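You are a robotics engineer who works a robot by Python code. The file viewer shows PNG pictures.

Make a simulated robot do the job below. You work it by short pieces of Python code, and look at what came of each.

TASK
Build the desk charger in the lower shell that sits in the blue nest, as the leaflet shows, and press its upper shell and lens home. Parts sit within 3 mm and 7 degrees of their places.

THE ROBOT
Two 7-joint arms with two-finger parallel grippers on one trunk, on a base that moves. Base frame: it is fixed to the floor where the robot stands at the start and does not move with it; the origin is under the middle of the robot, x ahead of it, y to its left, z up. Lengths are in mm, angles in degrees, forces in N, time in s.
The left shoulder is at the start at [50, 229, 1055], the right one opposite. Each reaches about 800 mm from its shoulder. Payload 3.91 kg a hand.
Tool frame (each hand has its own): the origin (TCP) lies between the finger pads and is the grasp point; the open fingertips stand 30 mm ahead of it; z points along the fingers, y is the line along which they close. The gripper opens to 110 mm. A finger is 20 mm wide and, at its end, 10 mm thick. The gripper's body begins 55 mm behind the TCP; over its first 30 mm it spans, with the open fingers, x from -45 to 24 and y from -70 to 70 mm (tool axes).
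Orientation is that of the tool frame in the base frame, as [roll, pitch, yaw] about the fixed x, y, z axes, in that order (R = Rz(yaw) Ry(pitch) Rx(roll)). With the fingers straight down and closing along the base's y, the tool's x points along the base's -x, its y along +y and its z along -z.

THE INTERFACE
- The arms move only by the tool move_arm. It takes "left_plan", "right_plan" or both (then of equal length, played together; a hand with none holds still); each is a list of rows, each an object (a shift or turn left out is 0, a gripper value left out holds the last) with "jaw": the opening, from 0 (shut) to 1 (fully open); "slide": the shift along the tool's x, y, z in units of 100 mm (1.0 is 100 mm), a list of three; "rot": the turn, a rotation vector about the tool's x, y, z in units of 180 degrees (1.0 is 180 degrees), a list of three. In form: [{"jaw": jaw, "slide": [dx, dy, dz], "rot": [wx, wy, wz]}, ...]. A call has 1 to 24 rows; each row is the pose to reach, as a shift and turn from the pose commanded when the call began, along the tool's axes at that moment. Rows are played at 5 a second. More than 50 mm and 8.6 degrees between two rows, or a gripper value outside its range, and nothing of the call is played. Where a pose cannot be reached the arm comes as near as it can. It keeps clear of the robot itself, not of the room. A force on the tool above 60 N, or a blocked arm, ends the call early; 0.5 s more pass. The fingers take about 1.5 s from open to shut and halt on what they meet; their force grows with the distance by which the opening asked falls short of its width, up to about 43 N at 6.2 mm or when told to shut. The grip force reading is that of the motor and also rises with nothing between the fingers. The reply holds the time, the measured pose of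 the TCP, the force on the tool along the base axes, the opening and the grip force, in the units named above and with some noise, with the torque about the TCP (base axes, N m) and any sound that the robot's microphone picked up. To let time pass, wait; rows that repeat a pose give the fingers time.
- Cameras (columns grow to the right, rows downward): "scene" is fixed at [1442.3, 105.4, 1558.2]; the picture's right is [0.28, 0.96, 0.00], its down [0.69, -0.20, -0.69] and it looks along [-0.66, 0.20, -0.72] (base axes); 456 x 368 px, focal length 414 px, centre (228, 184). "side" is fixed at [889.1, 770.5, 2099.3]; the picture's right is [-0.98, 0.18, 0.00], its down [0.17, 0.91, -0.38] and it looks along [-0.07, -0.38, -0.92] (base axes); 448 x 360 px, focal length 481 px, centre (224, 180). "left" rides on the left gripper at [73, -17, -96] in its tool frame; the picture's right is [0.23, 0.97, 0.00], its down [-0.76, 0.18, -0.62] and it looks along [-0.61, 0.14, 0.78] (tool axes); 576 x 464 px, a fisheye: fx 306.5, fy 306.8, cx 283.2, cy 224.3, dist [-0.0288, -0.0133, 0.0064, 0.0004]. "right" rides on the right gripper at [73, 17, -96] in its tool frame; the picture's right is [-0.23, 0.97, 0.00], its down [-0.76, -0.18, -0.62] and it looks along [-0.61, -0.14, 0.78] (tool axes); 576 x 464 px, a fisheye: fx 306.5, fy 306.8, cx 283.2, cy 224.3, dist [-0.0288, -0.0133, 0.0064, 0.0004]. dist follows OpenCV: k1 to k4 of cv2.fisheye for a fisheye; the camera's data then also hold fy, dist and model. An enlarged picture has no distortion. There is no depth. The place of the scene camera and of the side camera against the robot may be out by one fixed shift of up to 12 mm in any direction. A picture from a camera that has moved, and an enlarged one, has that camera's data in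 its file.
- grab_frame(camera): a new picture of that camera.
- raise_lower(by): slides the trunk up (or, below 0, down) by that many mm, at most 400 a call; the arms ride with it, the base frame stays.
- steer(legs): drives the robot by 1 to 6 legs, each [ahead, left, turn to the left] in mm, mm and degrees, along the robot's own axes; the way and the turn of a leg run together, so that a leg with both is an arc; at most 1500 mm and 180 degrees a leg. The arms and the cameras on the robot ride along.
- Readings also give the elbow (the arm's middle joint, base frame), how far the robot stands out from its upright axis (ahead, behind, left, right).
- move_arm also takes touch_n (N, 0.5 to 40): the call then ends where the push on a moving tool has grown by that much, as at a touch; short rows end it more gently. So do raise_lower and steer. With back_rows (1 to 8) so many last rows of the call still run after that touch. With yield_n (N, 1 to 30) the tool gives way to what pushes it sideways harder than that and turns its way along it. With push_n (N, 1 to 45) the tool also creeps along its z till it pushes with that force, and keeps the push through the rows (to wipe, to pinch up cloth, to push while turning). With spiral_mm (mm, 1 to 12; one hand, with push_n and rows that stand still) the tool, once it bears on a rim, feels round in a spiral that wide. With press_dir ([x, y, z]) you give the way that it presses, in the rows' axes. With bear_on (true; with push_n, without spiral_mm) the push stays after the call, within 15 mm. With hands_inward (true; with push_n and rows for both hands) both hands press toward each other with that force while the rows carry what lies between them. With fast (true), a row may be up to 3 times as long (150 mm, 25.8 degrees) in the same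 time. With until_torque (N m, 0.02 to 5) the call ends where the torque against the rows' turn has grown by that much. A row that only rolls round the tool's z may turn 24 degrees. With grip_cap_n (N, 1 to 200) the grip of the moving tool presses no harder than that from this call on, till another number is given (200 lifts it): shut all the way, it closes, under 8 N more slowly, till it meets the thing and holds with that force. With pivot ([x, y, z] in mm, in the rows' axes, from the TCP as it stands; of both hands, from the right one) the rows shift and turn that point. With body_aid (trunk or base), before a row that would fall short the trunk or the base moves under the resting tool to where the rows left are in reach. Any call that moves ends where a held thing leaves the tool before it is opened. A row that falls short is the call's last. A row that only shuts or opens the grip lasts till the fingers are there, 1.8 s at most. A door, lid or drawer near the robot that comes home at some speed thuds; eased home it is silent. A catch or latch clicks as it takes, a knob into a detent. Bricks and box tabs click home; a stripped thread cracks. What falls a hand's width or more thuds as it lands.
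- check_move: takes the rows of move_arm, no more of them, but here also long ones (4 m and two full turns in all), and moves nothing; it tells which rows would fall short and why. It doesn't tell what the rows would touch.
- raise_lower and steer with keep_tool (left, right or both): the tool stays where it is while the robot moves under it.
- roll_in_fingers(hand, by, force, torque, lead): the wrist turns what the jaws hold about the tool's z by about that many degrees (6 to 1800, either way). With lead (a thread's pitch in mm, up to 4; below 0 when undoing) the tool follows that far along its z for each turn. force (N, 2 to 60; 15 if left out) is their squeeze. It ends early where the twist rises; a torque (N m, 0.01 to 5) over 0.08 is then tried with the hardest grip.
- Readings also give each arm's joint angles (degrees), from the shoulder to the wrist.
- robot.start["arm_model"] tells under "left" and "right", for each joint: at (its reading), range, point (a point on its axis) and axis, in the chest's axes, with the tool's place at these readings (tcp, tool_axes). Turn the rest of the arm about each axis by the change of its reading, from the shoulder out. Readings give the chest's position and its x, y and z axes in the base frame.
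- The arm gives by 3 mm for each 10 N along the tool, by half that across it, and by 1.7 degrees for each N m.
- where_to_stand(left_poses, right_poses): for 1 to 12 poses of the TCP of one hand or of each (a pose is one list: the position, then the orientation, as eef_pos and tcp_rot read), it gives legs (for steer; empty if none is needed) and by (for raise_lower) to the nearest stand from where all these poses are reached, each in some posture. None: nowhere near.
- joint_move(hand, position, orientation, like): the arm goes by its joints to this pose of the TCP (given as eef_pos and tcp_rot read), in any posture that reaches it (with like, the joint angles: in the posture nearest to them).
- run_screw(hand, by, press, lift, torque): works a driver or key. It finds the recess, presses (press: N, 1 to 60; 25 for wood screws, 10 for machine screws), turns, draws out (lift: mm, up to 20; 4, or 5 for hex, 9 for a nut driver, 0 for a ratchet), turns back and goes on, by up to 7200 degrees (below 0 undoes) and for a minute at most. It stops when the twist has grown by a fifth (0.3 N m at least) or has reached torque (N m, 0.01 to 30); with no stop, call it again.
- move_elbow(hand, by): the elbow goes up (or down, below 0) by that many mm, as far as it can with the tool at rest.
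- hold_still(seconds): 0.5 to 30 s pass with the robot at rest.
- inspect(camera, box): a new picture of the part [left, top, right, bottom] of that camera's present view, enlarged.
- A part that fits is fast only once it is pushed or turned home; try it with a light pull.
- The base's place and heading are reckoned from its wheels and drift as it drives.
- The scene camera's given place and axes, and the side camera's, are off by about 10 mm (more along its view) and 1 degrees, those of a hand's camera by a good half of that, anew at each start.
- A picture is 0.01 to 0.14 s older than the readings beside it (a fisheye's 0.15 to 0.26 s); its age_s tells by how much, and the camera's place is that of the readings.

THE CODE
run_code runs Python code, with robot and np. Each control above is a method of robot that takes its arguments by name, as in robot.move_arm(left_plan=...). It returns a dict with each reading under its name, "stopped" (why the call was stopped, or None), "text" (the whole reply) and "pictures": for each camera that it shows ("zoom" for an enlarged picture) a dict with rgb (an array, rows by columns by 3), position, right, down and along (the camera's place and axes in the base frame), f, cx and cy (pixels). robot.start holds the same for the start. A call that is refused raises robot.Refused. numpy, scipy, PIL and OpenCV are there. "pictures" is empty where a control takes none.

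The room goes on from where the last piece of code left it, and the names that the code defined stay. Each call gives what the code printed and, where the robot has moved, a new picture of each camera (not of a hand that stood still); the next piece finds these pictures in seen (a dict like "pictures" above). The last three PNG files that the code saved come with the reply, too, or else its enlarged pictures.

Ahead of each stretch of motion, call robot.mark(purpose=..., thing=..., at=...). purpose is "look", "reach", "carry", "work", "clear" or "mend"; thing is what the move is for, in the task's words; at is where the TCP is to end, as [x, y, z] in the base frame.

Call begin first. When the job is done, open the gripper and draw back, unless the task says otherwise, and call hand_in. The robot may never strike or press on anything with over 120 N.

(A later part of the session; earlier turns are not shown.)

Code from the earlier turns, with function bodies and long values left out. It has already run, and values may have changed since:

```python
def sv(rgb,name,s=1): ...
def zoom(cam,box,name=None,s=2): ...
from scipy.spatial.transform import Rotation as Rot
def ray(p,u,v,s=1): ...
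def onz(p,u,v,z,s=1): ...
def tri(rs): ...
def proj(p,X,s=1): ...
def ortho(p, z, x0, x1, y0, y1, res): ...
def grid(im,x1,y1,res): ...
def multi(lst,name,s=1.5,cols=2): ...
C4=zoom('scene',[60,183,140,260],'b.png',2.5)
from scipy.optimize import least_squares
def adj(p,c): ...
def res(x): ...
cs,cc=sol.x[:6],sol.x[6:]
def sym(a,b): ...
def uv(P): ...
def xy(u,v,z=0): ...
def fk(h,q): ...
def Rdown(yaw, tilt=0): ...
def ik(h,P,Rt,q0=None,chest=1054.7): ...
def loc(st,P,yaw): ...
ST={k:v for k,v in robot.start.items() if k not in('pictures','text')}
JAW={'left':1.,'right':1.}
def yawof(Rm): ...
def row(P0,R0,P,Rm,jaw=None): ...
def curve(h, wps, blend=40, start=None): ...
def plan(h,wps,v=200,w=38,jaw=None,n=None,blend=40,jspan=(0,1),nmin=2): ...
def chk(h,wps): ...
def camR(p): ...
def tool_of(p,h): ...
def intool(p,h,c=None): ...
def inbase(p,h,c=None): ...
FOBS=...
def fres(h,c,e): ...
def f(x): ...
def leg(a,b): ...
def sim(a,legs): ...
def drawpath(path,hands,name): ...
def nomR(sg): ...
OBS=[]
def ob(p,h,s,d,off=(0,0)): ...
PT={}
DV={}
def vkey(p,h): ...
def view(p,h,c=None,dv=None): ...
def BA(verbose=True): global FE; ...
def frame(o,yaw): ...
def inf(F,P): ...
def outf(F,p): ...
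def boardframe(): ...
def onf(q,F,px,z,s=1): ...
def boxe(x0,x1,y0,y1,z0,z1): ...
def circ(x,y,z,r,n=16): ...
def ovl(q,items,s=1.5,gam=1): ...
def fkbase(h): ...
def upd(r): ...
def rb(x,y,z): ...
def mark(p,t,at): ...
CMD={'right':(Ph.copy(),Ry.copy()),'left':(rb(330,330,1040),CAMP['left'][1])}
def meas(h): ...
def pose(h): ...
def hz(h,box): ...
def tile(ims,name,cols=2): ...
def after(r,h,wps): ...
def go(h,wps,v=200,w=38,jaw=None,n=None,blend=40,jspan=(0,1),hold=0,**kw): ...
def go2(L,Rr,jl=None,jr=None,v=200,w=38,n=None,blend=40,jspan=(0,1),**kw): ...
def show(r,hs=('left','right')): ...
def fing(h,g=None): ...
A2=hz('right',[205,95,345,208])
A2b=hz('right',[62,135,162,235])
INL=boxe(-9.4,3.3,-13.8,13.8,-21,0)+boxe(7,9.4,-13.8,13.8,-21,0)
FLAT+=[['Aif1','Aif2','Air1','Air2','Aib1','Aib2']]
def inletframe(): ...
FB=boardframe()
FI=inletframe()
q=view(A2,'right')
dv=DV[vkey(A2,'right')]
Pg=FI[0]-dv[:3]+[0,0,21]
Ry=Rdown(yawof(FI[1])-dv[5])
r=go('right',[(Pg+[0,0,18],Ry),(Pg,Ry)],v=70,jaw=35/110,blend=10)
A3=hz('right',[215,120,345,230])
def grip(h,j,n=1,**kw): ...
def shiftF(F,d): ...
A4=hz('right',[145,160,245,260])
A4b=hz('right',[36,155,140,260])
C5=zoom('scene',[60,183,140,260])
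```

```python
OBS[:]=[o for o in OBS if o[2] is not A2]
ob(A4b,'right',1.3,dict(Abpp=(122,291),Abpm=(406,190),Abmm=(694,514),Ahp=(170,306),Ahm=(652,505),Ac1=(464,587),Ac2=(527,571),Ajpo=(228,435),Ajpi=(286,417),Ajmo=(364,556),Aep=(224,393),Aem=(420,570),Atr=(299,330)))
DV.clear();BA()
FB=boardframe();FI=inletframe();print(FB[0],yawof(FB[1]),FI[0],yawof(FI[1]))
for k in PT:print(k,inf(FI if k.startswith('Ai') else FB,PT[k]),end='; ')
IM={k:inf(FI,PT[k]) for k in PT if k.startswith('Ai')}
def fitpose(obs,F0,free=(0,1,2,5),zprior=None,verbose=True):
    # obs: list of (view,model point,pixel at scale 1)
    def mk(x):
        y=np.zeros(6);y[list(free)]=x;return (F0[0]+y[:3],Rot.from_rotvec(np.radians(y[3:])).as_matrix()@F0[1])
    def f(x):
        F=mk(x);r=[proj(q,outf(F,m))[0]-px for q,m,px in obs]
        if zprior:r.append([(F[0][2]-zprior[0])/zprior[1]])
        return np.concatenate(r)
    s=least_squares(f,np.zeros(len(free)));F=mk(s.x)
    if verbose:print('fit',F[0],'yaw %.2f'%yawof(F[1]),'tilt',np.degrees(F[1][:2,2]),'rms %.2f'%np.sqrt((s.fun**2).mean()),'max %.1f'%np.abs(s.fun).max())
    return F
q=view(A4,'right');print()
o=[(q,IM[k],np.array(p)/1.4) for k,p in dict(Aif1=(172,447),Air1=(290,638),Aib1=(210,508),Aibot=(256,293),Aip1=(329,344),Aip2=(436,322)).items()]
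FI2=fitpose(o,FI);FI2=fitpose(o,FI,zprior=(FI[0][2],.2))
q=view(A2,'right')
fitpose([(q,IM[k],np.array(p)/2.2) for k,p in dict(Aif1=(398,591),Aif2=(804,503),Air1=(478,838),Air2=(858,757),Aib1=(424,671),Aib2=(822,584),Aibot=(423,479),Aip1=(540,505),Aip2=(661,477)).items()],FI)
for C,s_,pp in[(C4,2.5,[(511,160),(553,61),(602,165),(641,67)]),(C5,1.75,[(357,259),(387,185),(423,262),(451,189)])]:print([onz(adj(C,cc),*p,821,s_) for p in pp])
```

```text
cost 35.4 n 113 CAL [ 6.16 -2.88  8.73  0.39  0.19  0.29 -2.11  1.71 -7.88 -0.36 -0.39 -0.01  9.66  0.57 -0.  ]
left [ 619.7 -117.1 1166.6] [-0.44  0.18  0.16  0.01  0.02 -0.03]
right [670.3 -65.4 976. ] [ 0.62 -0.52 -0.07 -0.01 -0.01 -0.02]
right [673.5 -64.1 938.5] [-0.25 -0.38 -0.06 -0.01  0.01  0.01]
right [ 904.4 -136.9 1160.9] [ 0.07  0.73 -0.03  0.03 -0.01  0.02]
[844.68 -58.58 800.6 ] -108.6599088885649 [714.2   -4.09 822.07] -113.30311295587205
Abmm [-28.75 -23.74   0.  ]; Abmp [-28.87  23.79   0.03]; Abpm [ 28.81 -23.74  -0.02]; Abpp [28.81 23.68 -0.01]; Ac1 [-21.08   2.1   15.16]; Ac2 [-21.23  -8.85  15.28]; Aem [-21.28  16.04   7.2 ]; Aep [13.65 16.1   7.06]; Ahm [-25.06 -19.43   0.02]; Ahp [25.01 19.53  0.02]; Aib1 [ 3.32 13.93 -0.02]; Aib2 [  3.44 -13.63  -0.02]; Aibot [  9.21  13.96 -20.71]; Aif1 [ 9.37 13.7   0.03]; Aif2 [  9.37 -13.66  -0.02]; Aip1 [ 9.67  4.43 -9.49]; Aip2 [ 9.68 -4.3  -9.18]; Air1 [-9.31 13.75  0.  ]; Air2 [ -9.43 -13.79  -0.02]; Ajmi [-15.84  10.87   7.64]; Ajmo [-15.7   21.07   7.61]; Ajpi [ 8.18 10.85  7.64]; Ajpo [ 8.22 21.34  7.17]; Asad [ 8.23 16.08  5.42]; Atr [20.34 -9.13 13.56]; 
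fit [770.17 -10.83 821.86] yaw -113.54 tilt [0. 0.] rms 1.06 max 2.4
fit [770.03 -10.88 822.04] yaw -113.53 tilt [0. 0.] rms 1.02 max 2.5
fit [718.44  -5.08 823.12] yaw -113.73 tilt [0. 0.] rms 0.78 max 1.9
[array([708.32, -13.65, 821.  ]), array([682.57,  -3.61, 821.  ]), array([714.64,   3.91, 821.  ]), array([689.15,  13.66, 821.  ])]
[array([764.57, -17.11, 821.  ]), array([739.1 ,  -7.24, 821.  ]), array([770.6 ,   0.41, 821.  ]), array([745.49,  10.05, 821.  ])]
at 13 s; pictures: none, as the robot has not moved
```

```python
P,Rm=pose('right');Pg=FI2[0]-DV[vkey(A4,'right')][:3]+[0,0,20];Ry=Rdown(yawof(FI2[1]))
mark('mend','mains inlet',Pg)
r=go('right',[(P+[0,0,28],Rm),(Pg+[0,0,28],Ry),(Pg+[0,0,18],Ry)],v=110,jaw=40/110,blend=14,jspan=(.4,1))
A5=hz('right',[205,110,345,222]);C6=zoom('scene',[60,183,140,260])
tile([ovl(view(A5,'right'),[(FI2,INL,(255,0,0))],1.5,.6),ovl(C6,[],1.5,.7)],'a.png',2)
```

```text
right raw [769.7 -11.7 859.7] fk [769.72 -10.34 860.08] cmd [770.28 -10.5  860.1 ] yaw -113.50 F [0.1, 0.5, -1.0] T [-0.06, 0.01, 0.01] gap 39.7 grip 0.1 q [  98.   14. -100.  102.  -84.   81.  -86.] elb 1093.0
t 14.6 chest z 1057.2 stopped: None {}
at 15 s; pictures: scene, right, side, a.png
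```

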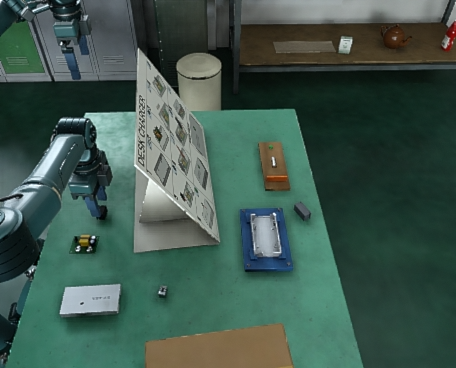

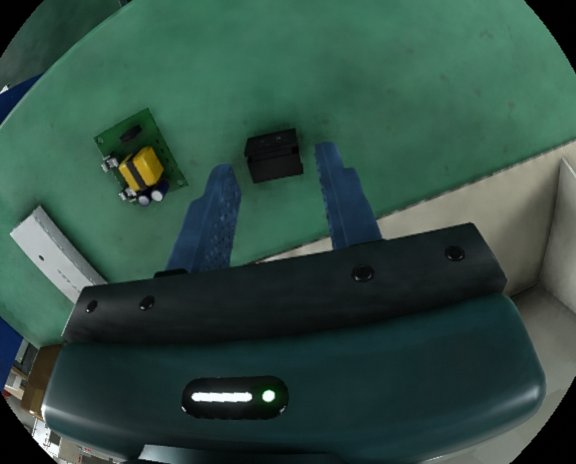

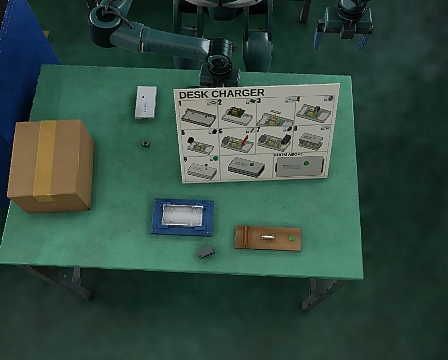

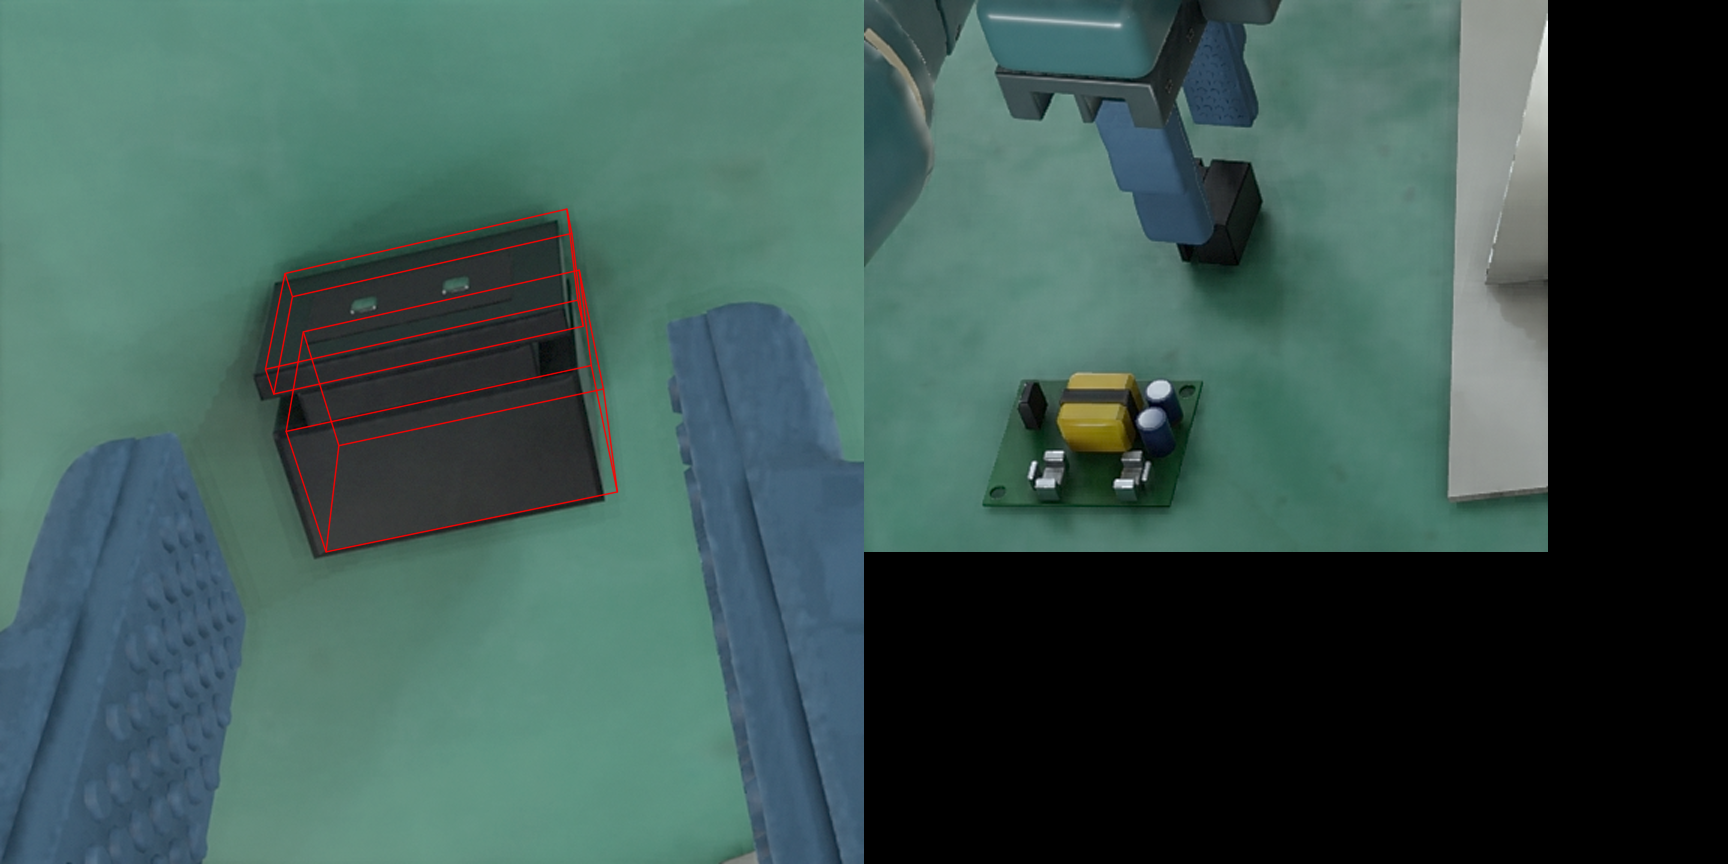

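```python
q=view(A5,'right')
FI3=fitpose([(q,IM[k],np.array(p)/1.5) for k,p in dict(Aif1=(253,375),Aif2=(565,308),Air1=(314,558),Air2=(604,500),Aib1=(274,434),Aibot=(274,283),Aip1=(364,306),Aip2=(456,286)).items()],FI2)
Pg=np.r_[FI3[0][:2],841.5];mark('reach','mains inlet',Pg)
r=go('right',[(Pg,Ry)],v=60,jaw=35/110)
r=grip('right',0)
A6=hz('right',[215,125,335,235]);sv(ovl(view(A6,'right'),[(FI3,INL,(255,0,0)),(pose('right'),fing('right'),(255,255,0))],1.8,.55),'a.png')
```

```text
fit [771.26 -11.04 822.13] yaw -114.01 tilt [0. 0.] rms 0.83 max 2.0
right raw [771.8 -13.2 840.9] fk [770.53 -11.86 842.17] cmd [771.26 -11.04 841.5 ] yaw -113.40 F [0.8, 1.3, -0.2] T [-0.01, 0.0, 0.0] gap 35.1 grip 0.2 q [  96.   14. -101.  102.  -86.   80.  -85.] elb 1084.6
t 15.7 chest z 1057.2 stopped: None {}
right raw [771.8 -13.3 840.9] fk [770.34 -12.41 842.12] cmd [771.26 -11.04 841.5 ] yaw -113.40 F [1.1, -0.2, -0.2] T [0.0, 0.01, -0.01] gap 26.9 grip 42.8 q [  96.   14. -101.  102.  -86.   80.  -85.] elb 1084.6
t 16.3 chest z 1057.2 stopped: None {'left_mean force': [-0.17, 0.1, 0.12], 'right_mean force': [0.01, -0.03, 0.2]}
at 16 s; pictures: scene, right, side, a.png
```

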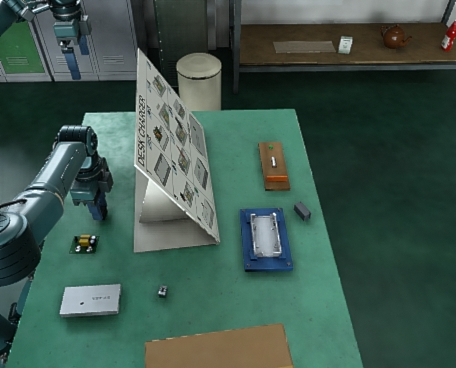

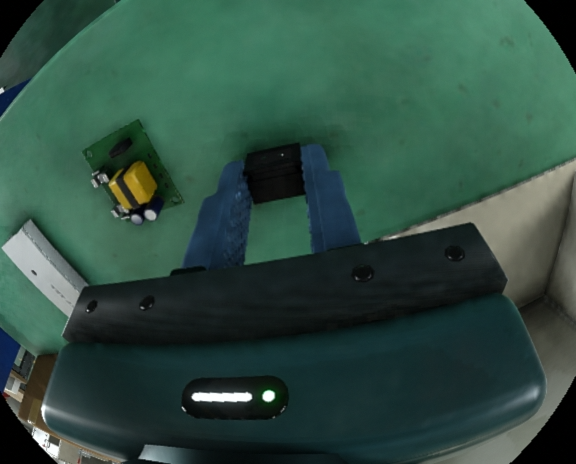

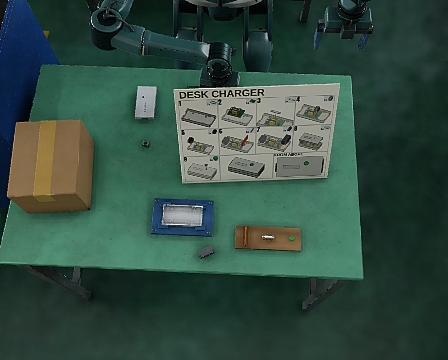

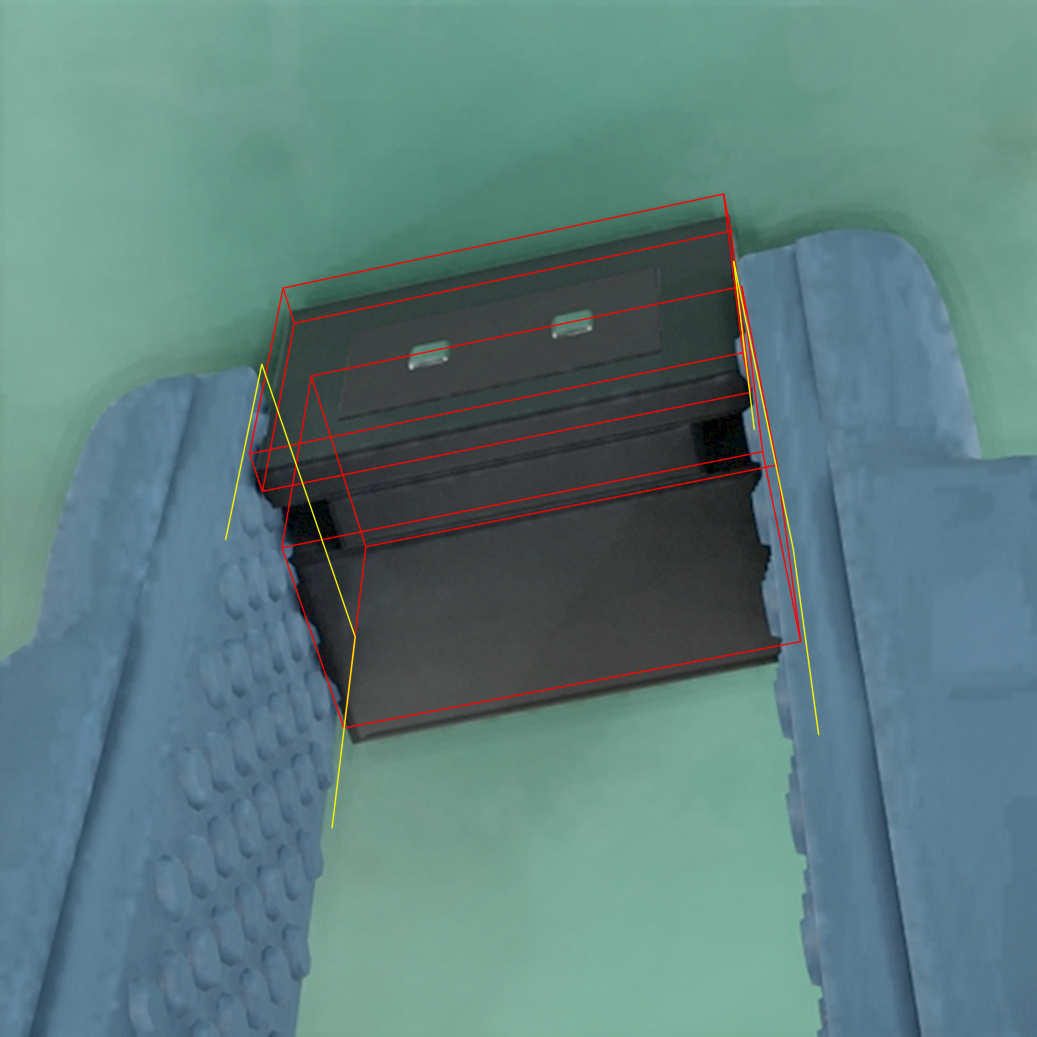

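```python
P,Rm=pose('right');hd=ST['robot x, y, heading'][2]
Pb=outf(FB,(-3,-5,0));Ryb=Rdown(yawof(FB[1]));Pl=pose('left')[0]
mark('reach','circuit board',Pb+[0,0,39])
r=go2([(Pb+[-40,10,140],Ryb),(Pb+[0,0,68],Ryb)],[(P+[0,0,110],Rm),(rb(310,-390,990),Rdown(hd+150))],jl=34/110,blend=70,v=210)
A7=hz('left',[195,95,365,245]);C7=zoom('scene',[60,183,140,260])
BRD=boxe(-28.8,28.8,-23.7,23.7,0,0)+circ(25,19.5,0,2.3)+circ(-25,-19.5,0,2.3)
tile([ovl(view(A7,'left'),[(FB,BRD,(255,0,0)),(pose('left'),fing('left'),(255,255,0))],2.2,.6),ovl(C7,[],1.2,.7)],'a.png',2)
```

```text
left raw [839.7 -58.3 868.3] fk [840.29 -55.73 868.54] cmd [840.9  -54.14 868.6 ] yaw -108.60 F [0.0, -0.1, 0.5] T [0.01, 0.03, -0.02] gap 34.1 grip 0.1 q [ 96.   3. -95.  96. -85.  85. -91.] elb 1081.9
right raw [1131.8 -191.6  991.6] fk [1132.55 -190.86  991.34] cmd [1131.68 -191.5   990.  ] yaw -135.20 F [-0.1, -0.5, 0.0] T [-0.01, -0.02, -0.02] gap 26.9 grip 42.8 q [ 112.   88.  -87.  122.  -75.  111. -114.] elb 1068.2
t 19.6 chest z 1055.6 stopped: None {}
at 20 s; pictures: scene, right, left, side
```

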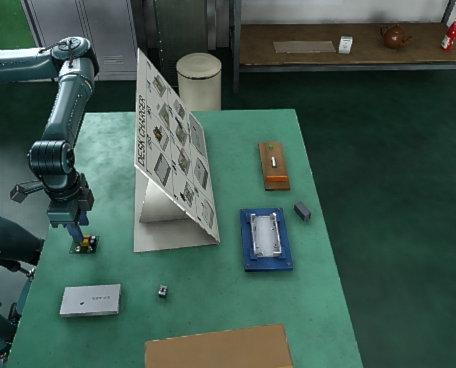

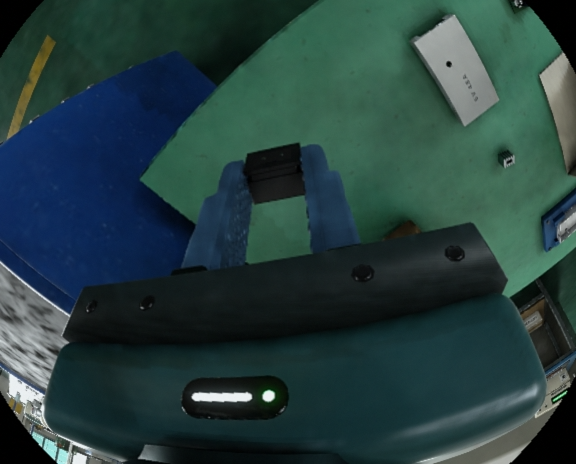

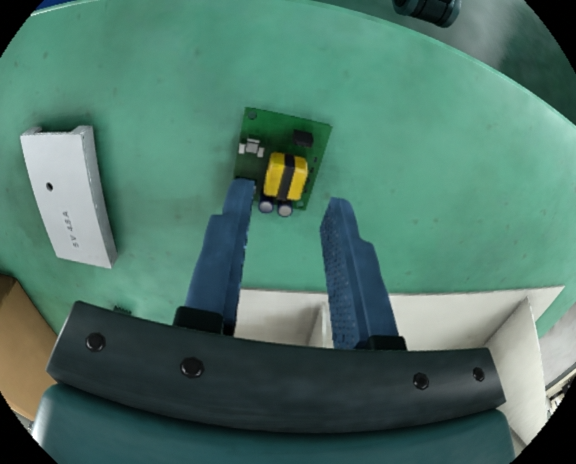

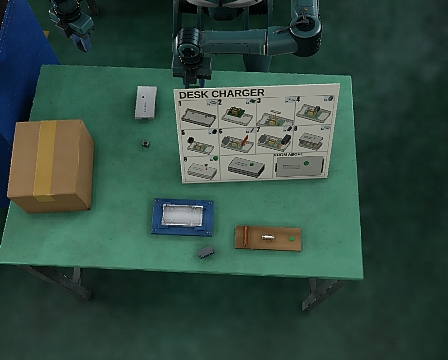

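```python
sv(ovl(view(A7,'left'),[(FB,BRD,(255,0,0)),(pose('left'),fing('left'),(255,255,0))],2.2,.6),'a.png')
A7b=hz('left',[15,118,125,275]);sv(ovl(A7b,[],1.5,1),'b.png')
print(tool_of(seen['left'],'left')[0])
```

```text
[839.88 -57.74 868.38]
at 20 s; pictures: a.png, b.png
```

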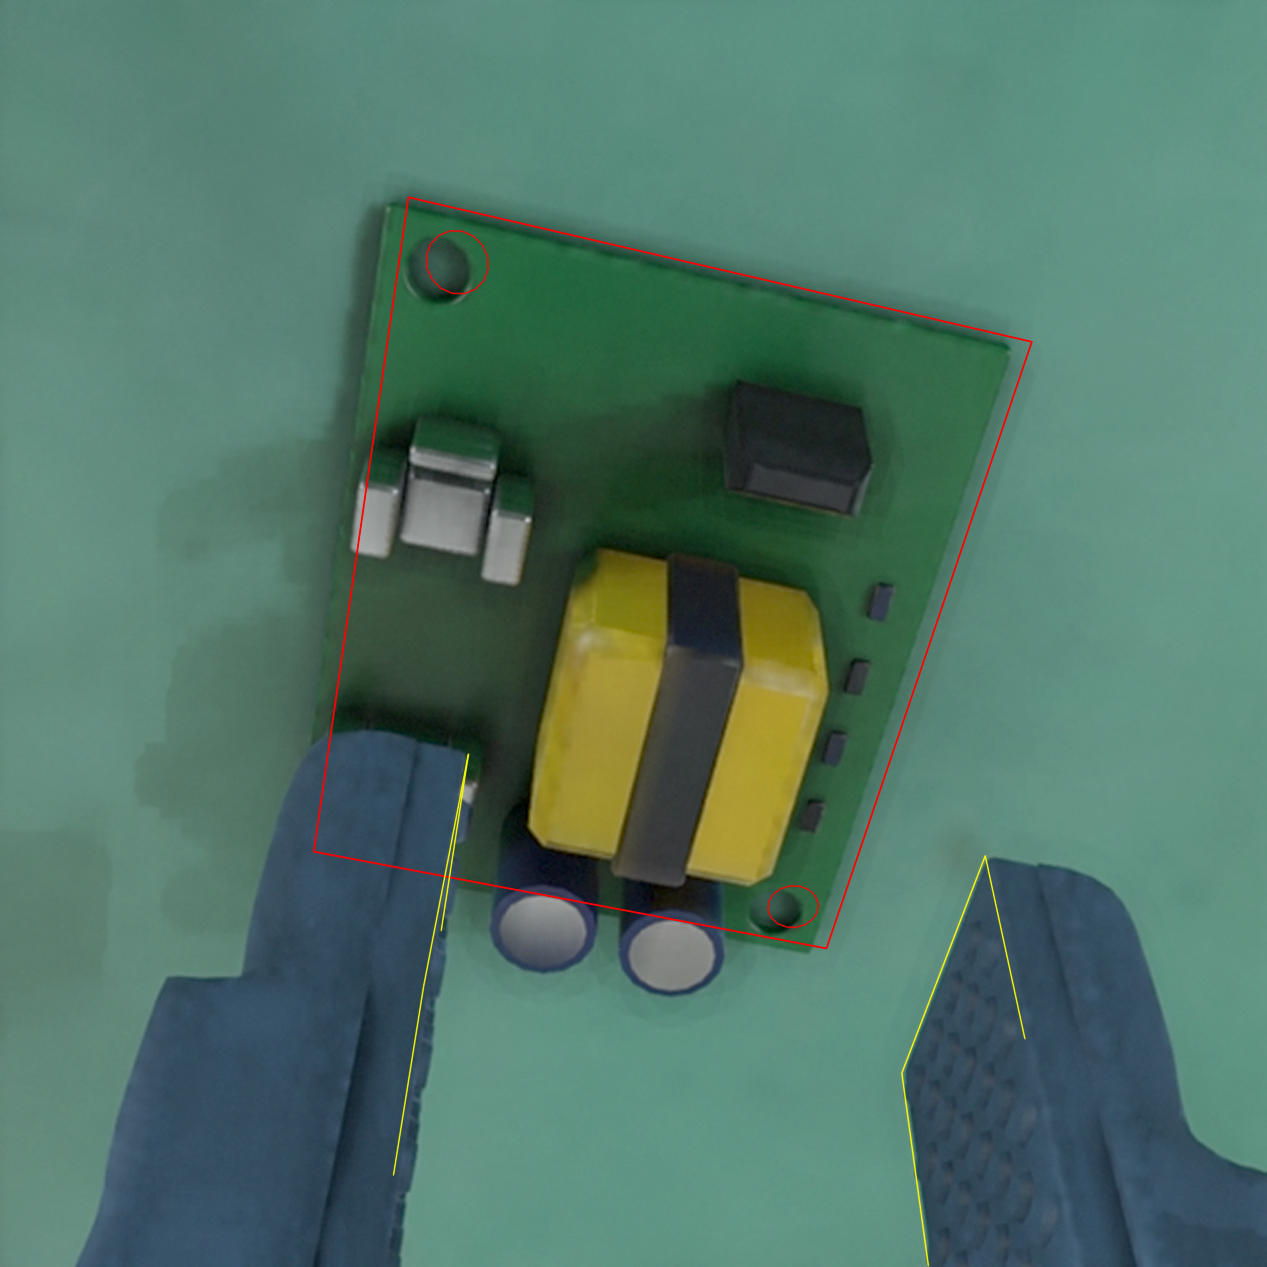

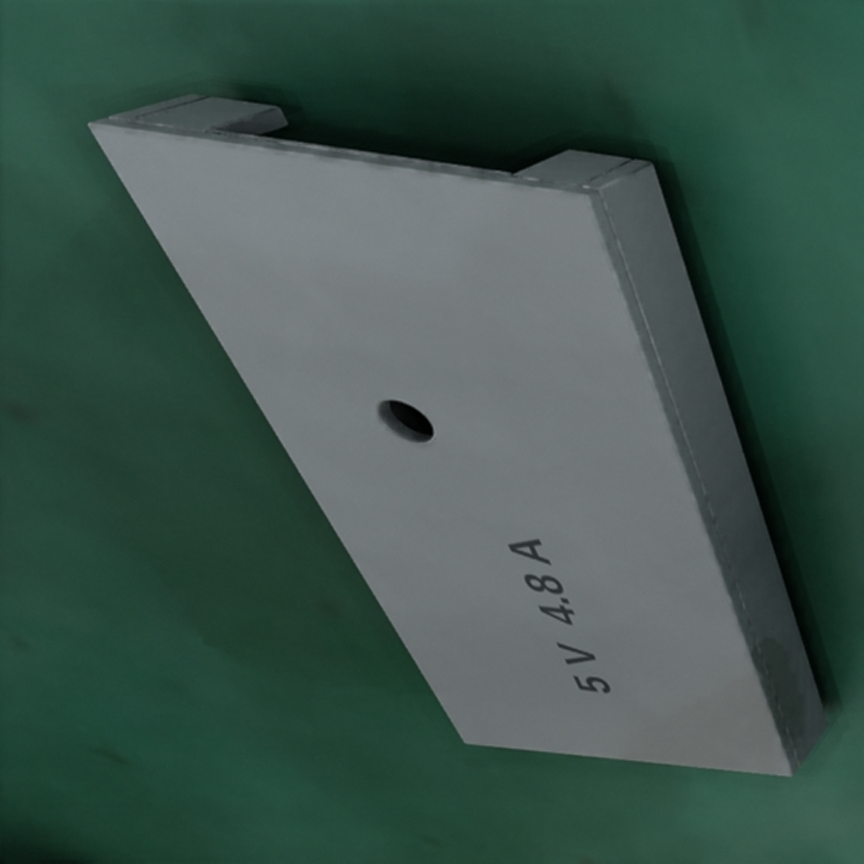

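```python
ob(A7,'left',2.2,dict(Abpp=(388,207),Abpm=(1010,349),Abmm=(807,952),Ahp=(438,271),Ahm=(775,913),Ac1=(543,929),Ac2=(672,955),Ajpo=(375,520),Ajpi=(508,549),Aep=(453,464),Asad=(442,513),Atr=(804,490)))
FOBS['left']+=[(A7,-1,1,34.1,(469/2.2,754/2.2)),(A7,1,1,34.1,(987/2.2,857/2.2)),(A7,1,-1,34.1,(903/2.2,1073/2.2))]
SIGP=.9;BA();FB=boardframe();print(FB[0],yawof(FB[1]))
BM={k:inf(FB,PT[k]) for k in PT if not k.startswith('Ai')}
for k in BM:print(k,BM[k],end='; ')
q=view(A7,'left');print('\n',[onf(q,FB,p,0,2.2) for p in[(737,381),(862,407),(668,556),(739,569),(598,549),(806,590),(417,420),(497,432)]])
print([onf(q,FB,p,17,2.2) for p in[(667,650),(742,658),(612,875),(684,885)]])
dv=DV[vkey(A7,'left')];Pg=outf(FB,(-3.2,-5,39.3))-dv[:3];Ryb=Rdown(yawof(FB[1])-dv[5]);print(Pg)
r=go('left',[(Pg+[0,0,14],Ryb),(Pg,Ryb)],v=60,jaw=27/110,blend=8)
A8=hz('left',[205,105,365,245]);sv(ovl(A8,[],1.6,.7),'a.png')
```

```text
cost 40.8 n 143 CAL [ 6.23 -3.05  8.7   0.35  0.17  0.26 -2.15  1.73 -7.99 -0.35 -0.36 -0.02  9.66  0.6  -0.  ]
left [ 619.7 -117.1 1166.6] [-0.29  0.11  0.37  0.    0.01 -0.03]
left [ 833.6 -128.7  964.6] [-1.08 -0.57  0.19 -0.    0.01  0.01]
right [670.3 -65.4 976. ] [ 0.89 -0.34 -0.28 -0.01 -0.01 -0.02]
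right [673.5 -64.1 938.5] [-0.09 -0.21 -0.25 -0.01  0.01  0.02]
right [ 904.4 -136.9 1160.9] [ 0.57  1.01 -0.03  0.03 -0.02  0.02]
[845.2  -58.41 800.16] -108.64318468569063
Abmm [-28.82 -23.74  -0.01]; Abmp [-28.9   23.79   0.03]; Abpm [ 28.87 -23.78  -0.02]; Abpp [28.85 23.73 -0.  ]; Ac1 [-21.12   2.08  15.19]; Ac2 [-21.26  -8.9   15.32]; Aem [-21.31  16.02   7.25]; Aep [13.68 16.03  7.17]; Ahm [-25.12 -19.49   0.02]; Ahp [25.06 19.54  0.02]; Ajmi [-15.86  10.85   7.67]; Ajmo [-15.72  21.05   7.67]; Ajpi [ 8.19 10.79  7.76]; Ajpo [ 8.22 21.21  7.39]; Asad [ 8.33 16.14  5.04]; Atr [20.34 -9.2  13.69]; 
 [array([21.98, -4.12,  0.  ]), array([ 22.14, -14.03,   0.  ]), array([ 6.77, -2.16,  0.  ]), array([ 6.94, -8.05,  0.  ]), array([6.1 , 3.49, 0.  ]), array([  6.36, -13.85,   0.  ]), array([13.48, 19.37,  0.  ]), array([13.91, 13.14,  0.  ])]
[array([ 7.14, -2.03, 17.  ]), array([ 7.74, -7.63, 17.  ]), array([-13.37,  -2.17,  17.  ]), array([-13.02,  -8.04,  17.  ])]
[842.56 -53.21 839.27]
left raw [842.8 -54.6 839.5] fk [842.67 -54.65 839.2 ] cmd [842.56 -53.21 839.27] yaw -108.70 F [0.3, 0.1, 0.0] T [-0.01, -0.06, 0.01] gap 31.2 grip 0.0 q [ 93.   3. -98.  95. -88.  82. -91.] elb 1066.7
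t 21.1 chest z 1055.6 stopped: None {}
at 21 s; pictures: scene, left, side, a.png
```

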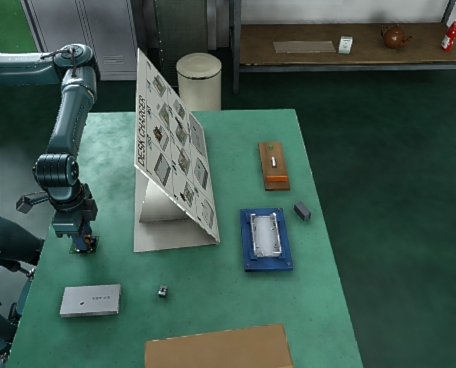

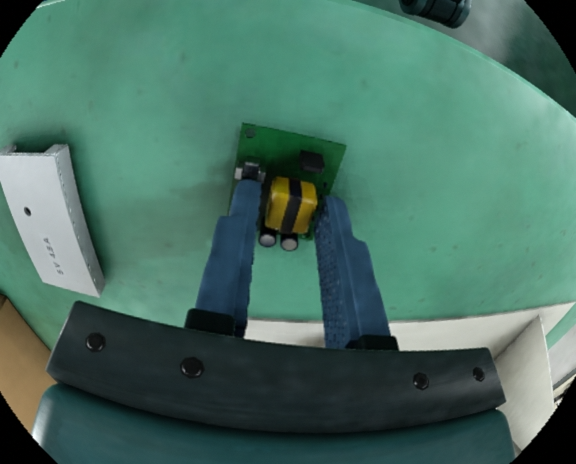

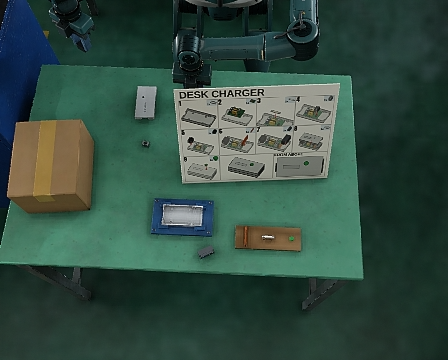

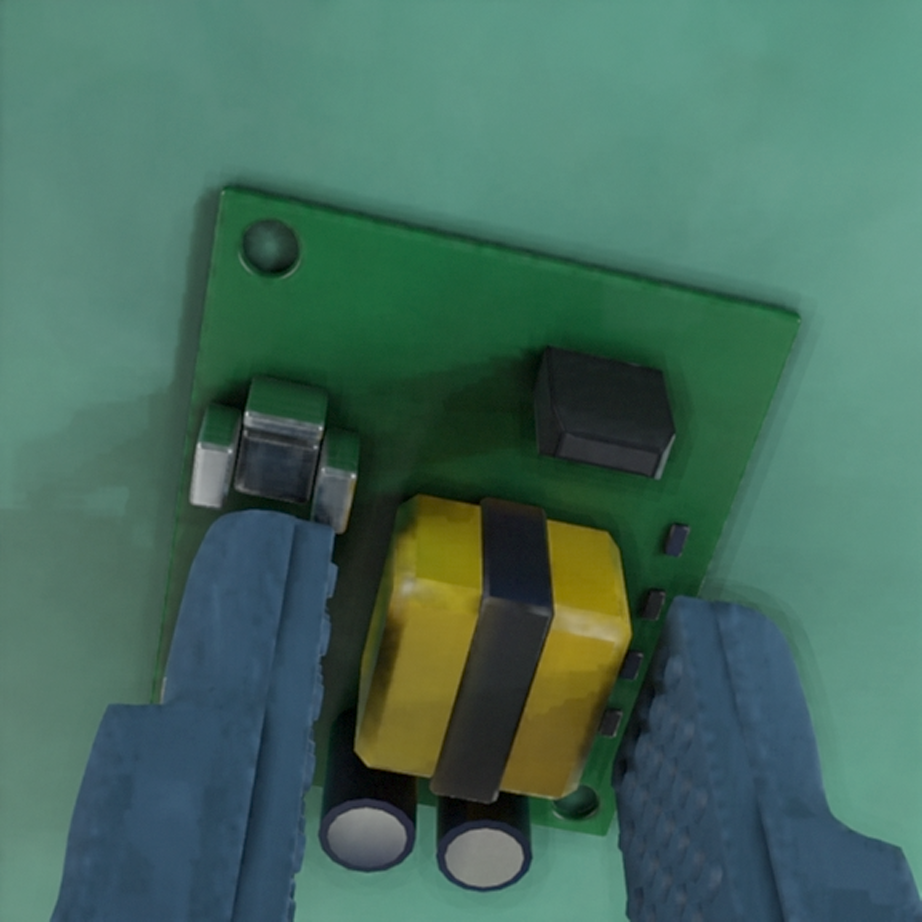

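```python
q=view(A8,'left')
F=fitpose([(q,BM[k],np.array(p)/1.6) for k,p in dict(Abpp=(221,190),Abpm=(799,321),Abmm=(605,835),Ahp=(270,249),Ahm=(577,804),Ac1=(366,836),Ac2=(484,858),Ajpo=(210,478),Aep=(283,425),Atr=(607,455)).items()],FB);print(FB[0]-dv[:3])
r=grip('left',0)
P,Rm=pose('left');hd=ST['robot x, y, heading'][2]
mark('carry','circuit board',xy(493,147,900))
r=go('left',[(P+[0,0,60],Rm),(rb(320,110,960),Rdown(hd+235))],v=170,blend=45)
A9=hz('left',[215,110,365,260]);sv(ovl(A9,[],2,.7),'a.png')
```

```text
fit [845.76 -57.71 800.28] yaw -108.48 tilt [0. 0.] rms 1.11 max 2.4
[846.28 -57.84 799.97]
left raw [842.8 -54.6 839.5] fk [842.67 -54.65 839.2 ] cmd [842.56 -53.21 839.27] yaw -108.70 F [0.5, 0.2, -0.9] T [-0.02, -0.04, -0.03] gap 18.6 grip 42.8 q [ 93.   3. -98.  95. -88.  82. -91.] elb 1066.7
t 21.6 chest z 1055.6 stopped: None {'left_mean force': [0.02, 0.01, 0.14], 'right_mean force': [0.04, 0.05, 0.21]}
left raw [652.8 -51.1 960.8] fk [652.41 -49.98 959.55] cmd [652.04 -49.92 960.  ] yaw -50.50 F [0.2, -0.2, -0.1] T [0.02, 0.01, 0.0] gap 18.6 grip 43.5 q [110.  39. -90. 126. -71.  91. -38.] elb 1139.6
t 24.5 chest z 1053.5 stopped: None {}
at 24 s; pictures: scene, left, side, a.png
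```

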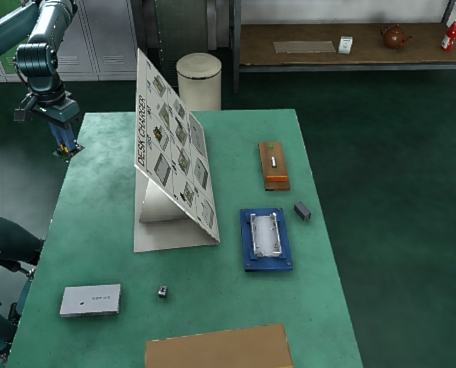

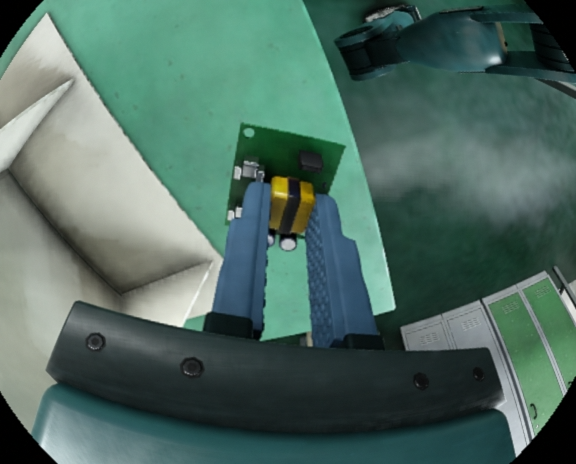

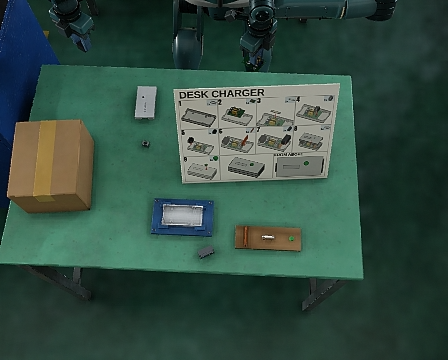

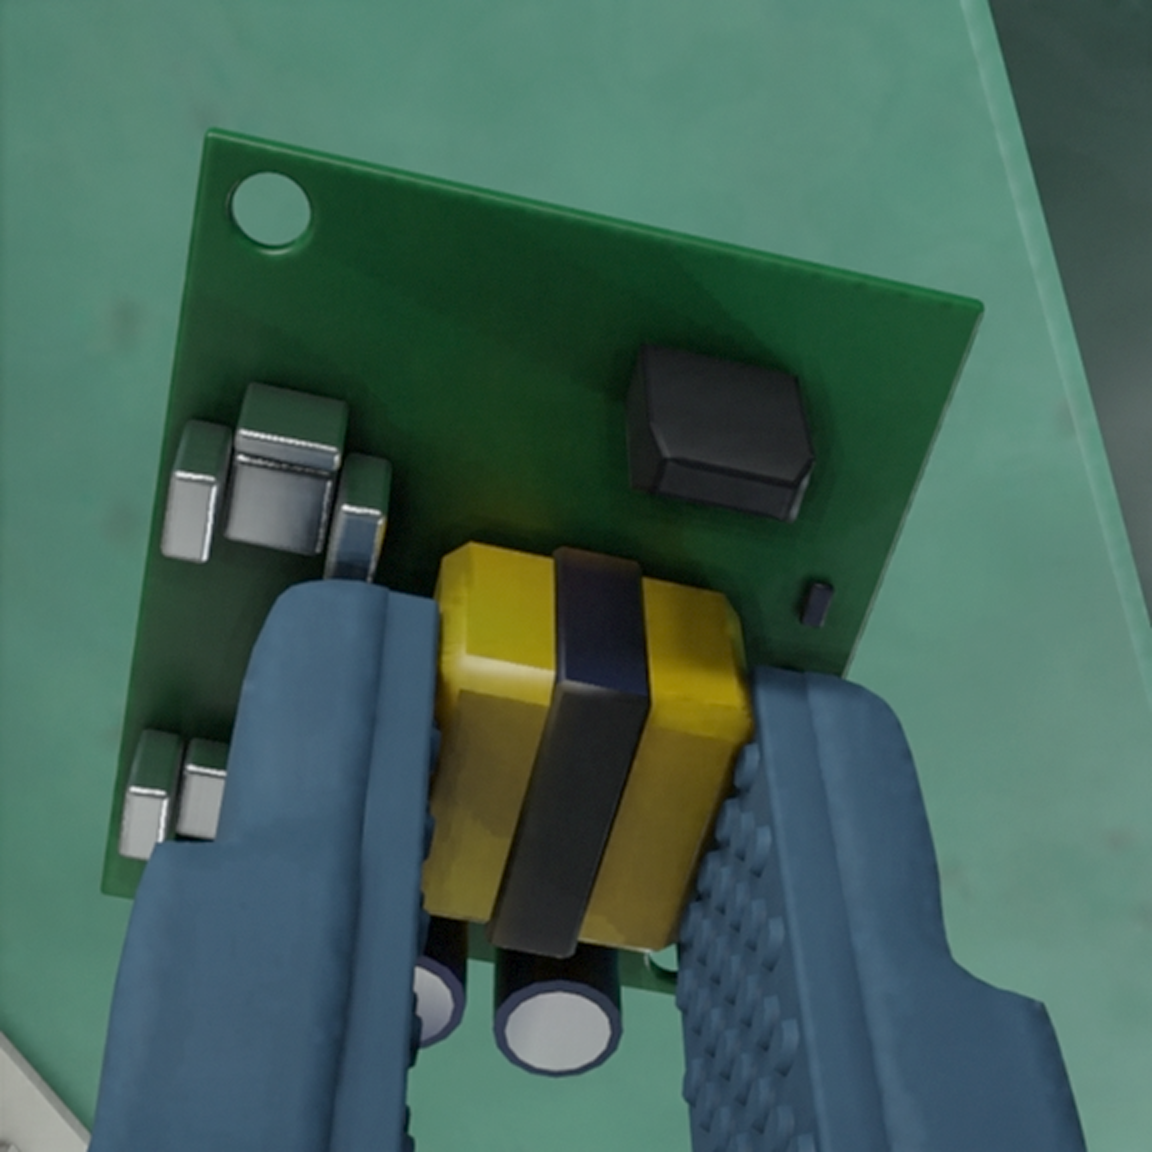

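```python
I0=(np.zeros(3),np.eye(3))
BM['Abpp']=np.array([28.85,23.75,0]);BM['Abpm']=np.array([28.85,-23.75,0]);BM['Abmp']=np.array([-28.85,23.75,0]);BM['Abmm']=np.array([-28.85,-23.75,0])
q=intool(A9,'left')
ob9=[(q,BM[k],np.array(p)/2) for k,p in dict(Abpp=(207,131),Abpm=(984,305),Abmp=(102,892),Ahp=(269,211),Ac2=(557,1030),Ajpo=(190,518),Ajmo=(145,825),Aep=(290,450),Atr=(727,487)).items()]
G0=(np.array([3.,-5,39]),np.diag([1,-1,-1.]))
GB=fitpose(ob9,G0);fitpose(ob9,G0,free=range(6))
a=np.array([673.4,-384.3,77.0])
w=[a,[*xy(-120,1085)[:2],22],[*xy(-440,325)[:2],-13.3],[*xy(-120,-435)[:2],-48.6],[*xy(390,-340)[:2],-103.3]]
legs=[leg(p,q) for p,q in zip(w,w[1:])];print(np.array(legs))
pa=sim(a,legs);drawpath(pa,[(320,110),(310,-390)],'a.png')
def clear(pa,pt,rect=(-295,310,-240,240)):
    d=[]
    for x in pa:
        l=loc(x,pt,0)[0];d.append(np.hypot(max(rect[0]-l[0],0,l[0]-rect[1]),max(rect[2]-l[1],0,l[1]-rect[3])))
    return round(min(d))
print([clear(pa,xy(*p)) for p in[(35,640),(35,10),(35,320)]],'leaflet',[clear(pa,xy(*p),(230,400,-480,200)) for p in[(99,434),(85,283)]])
```

```text
fit [ 3.4  -5.02 38.84] yaw -0.03 tilt [0. 0.] rms 0.96 max 2.5
fit [ 3.43 -5.06 38.87] yaw 0.04 tilt [-0.13  0.31] rms 0.93 max 2.3
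[[-411.23  414.12  -55.  ]
 [ -75.69  834.38  -35.3 ]
 [  75.69  834.38  -35.3 ]
 [ 331.12  425.31  -54.7 ]]
[62, 62, 156] leaflet [107, 109]
at 24 s; pictures: a.png
```

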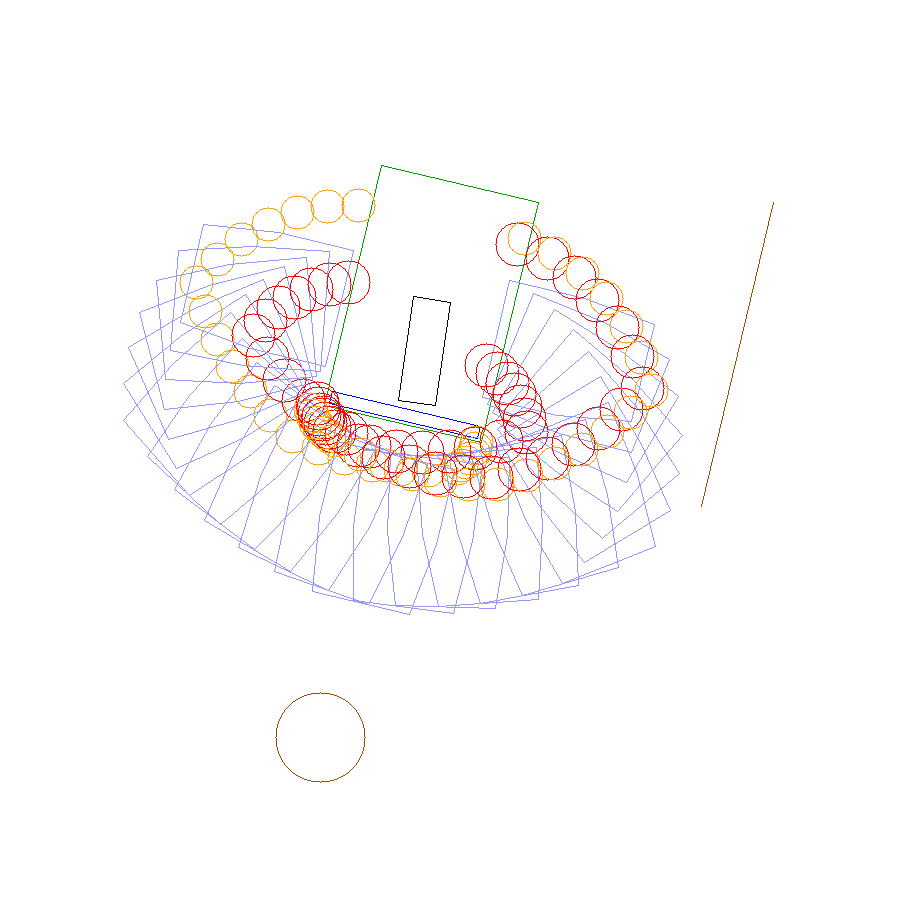

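```python
mark('carry','circuit board and mains inlet',xy(493,110,960))
def drive(legs,**kw):
    r=upd(robot.steer(legs=[[float(x) for x in l] for l in legs],**kw));CMD['left']=CMD['right']=None;show(r);print(ST['robot x, y, heading']);return r
r=drive(legs[:2]);print(w[2])
```

```text
left raw [333.2 425.6 960.7] fk [333.06 425.61 960.87] cmd None yaw -140.80 F [0.1, 0.0, 0.2] T [-0.01, -0.01, 0.01] gap 18.6 grip 43.0 q [110.  39. -90. 126. -70.  91. -38.] elb 1138.6
right raw [190.1 -54.  991.3] fk [189.95 -53.52 991.56] cmd None yaw 134.50 F [0.4, -0.8, -0.5] T [0.03, 0.02, -0.01] gap 26.9 grip 42.9 q [ 113.   88.  -87.  122.  -75.  112. -114.] elb 1068.6
t 36.1 chest z 1054.8 stopped: None {'cut short': 'leg 1'}
[-6.6, 407.0, -15.4]
[np.float64(-23.064868608052805), np.float64(386.8387507102123), -13.3]
at 36 s; pictures: scene, right, left, side
```

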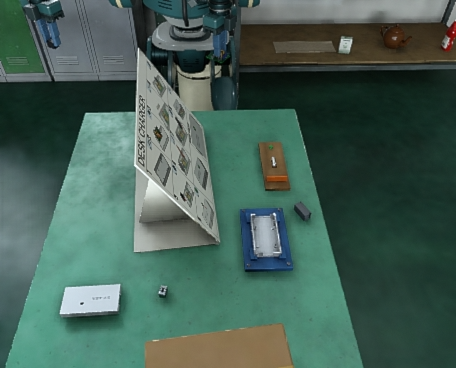

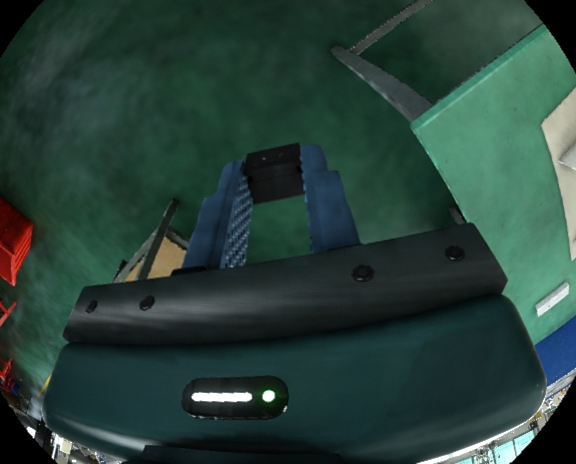

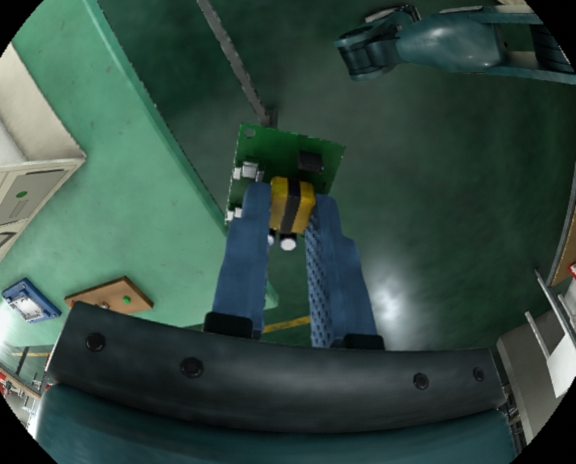

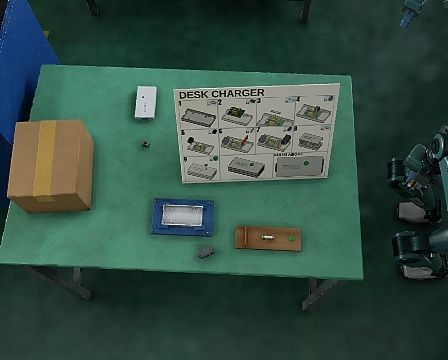

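```python
def reloc(obs):
    A=np.array([onz(inbase(p,h),*px,W[2]-1.5)[:2] for p,h,px,W in obs]);Bw=np.array([o[3][:2] for o in obs])
    a0,b0=A.mean(0),Bw.mean(0);H=(A-a0).T@(Bw-b0);th=np.arctan2(H[0,1]-H[1,0],H[0,0]+H[1,1]);Rr=np.array([[np.cos(th),-np.sin(th)],[np.sin(th),np.cos(th)]])
    print('res',((A-a0)@Rr.T+b0-Bw).round(0).tolist());o=ST['robot x, y, heading'];p=Rr@(np.array(o[:2])-a0)+b0
    return np.r_[p,o[2]+np.degrees(th)],(Rr,a0,b0,np.degrees(th))
a,TW=reloc([(seen['right'],'right',(412,125),(325.7,-26,800)),(seen['left'],'left',(277,305),(479.9,601.9,800)),(seen['left'],'left',(127,300),(643,462.8,815.8))])
print(a,uv([a[0],a[1],0]))
w=[a,[*xy(-120,-440)[:2],-48.6],[*xy(390,-320)[:2],-103.3]]
legs=[leg(p,q) for p,q in zip(w,w[1:])];pa=sim(a,legs);print(np.array(legs),[clear(pa,xy(*p)) for p in[(35,10)]])
if clear(pa,xy(35,10))>45 and np.linalg.norm(a[:2]-[-23,387])<60: r=drive(legs)
```

```text
res [[-0.0, 1.0], [-1.0, -2.0], [1.0, 1.0]]
[-19.23 375.32 -13.7 ] [-433.61  335.33    0.  ]
[[ 61.81 847.17 -34.9 ]
 [354.19 413.38 -54.7 ]] [61]
left raw [994.1 493.6 960.7] fk [993.67 494.44 960.54] cmd None yaw 131.50 F [0.6, 0.6, -0.3] T [0.01, -0.01, 0.04] gap 18.6 grip 42.8 q [110.  39. -90. 126. -70.  91. -38.] elb 1136.9
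right raw [509.6 616.3 992.7] fk [509.13 618.06 991.23] cmd None yaw 46.80 F [0.1, -0.3, -0.1] T [0.02, 0.0, 0.01] gap 26.9 grip 43.5 q [ 113.   88.  -87.  122.  -75.  112. -114.] elb 1066.5
t 47.8 chest z 1054.5 stopped: None {}
[963.5, 834.3, -103.1]
at 48 s; pictures: scene, right, left, side
```

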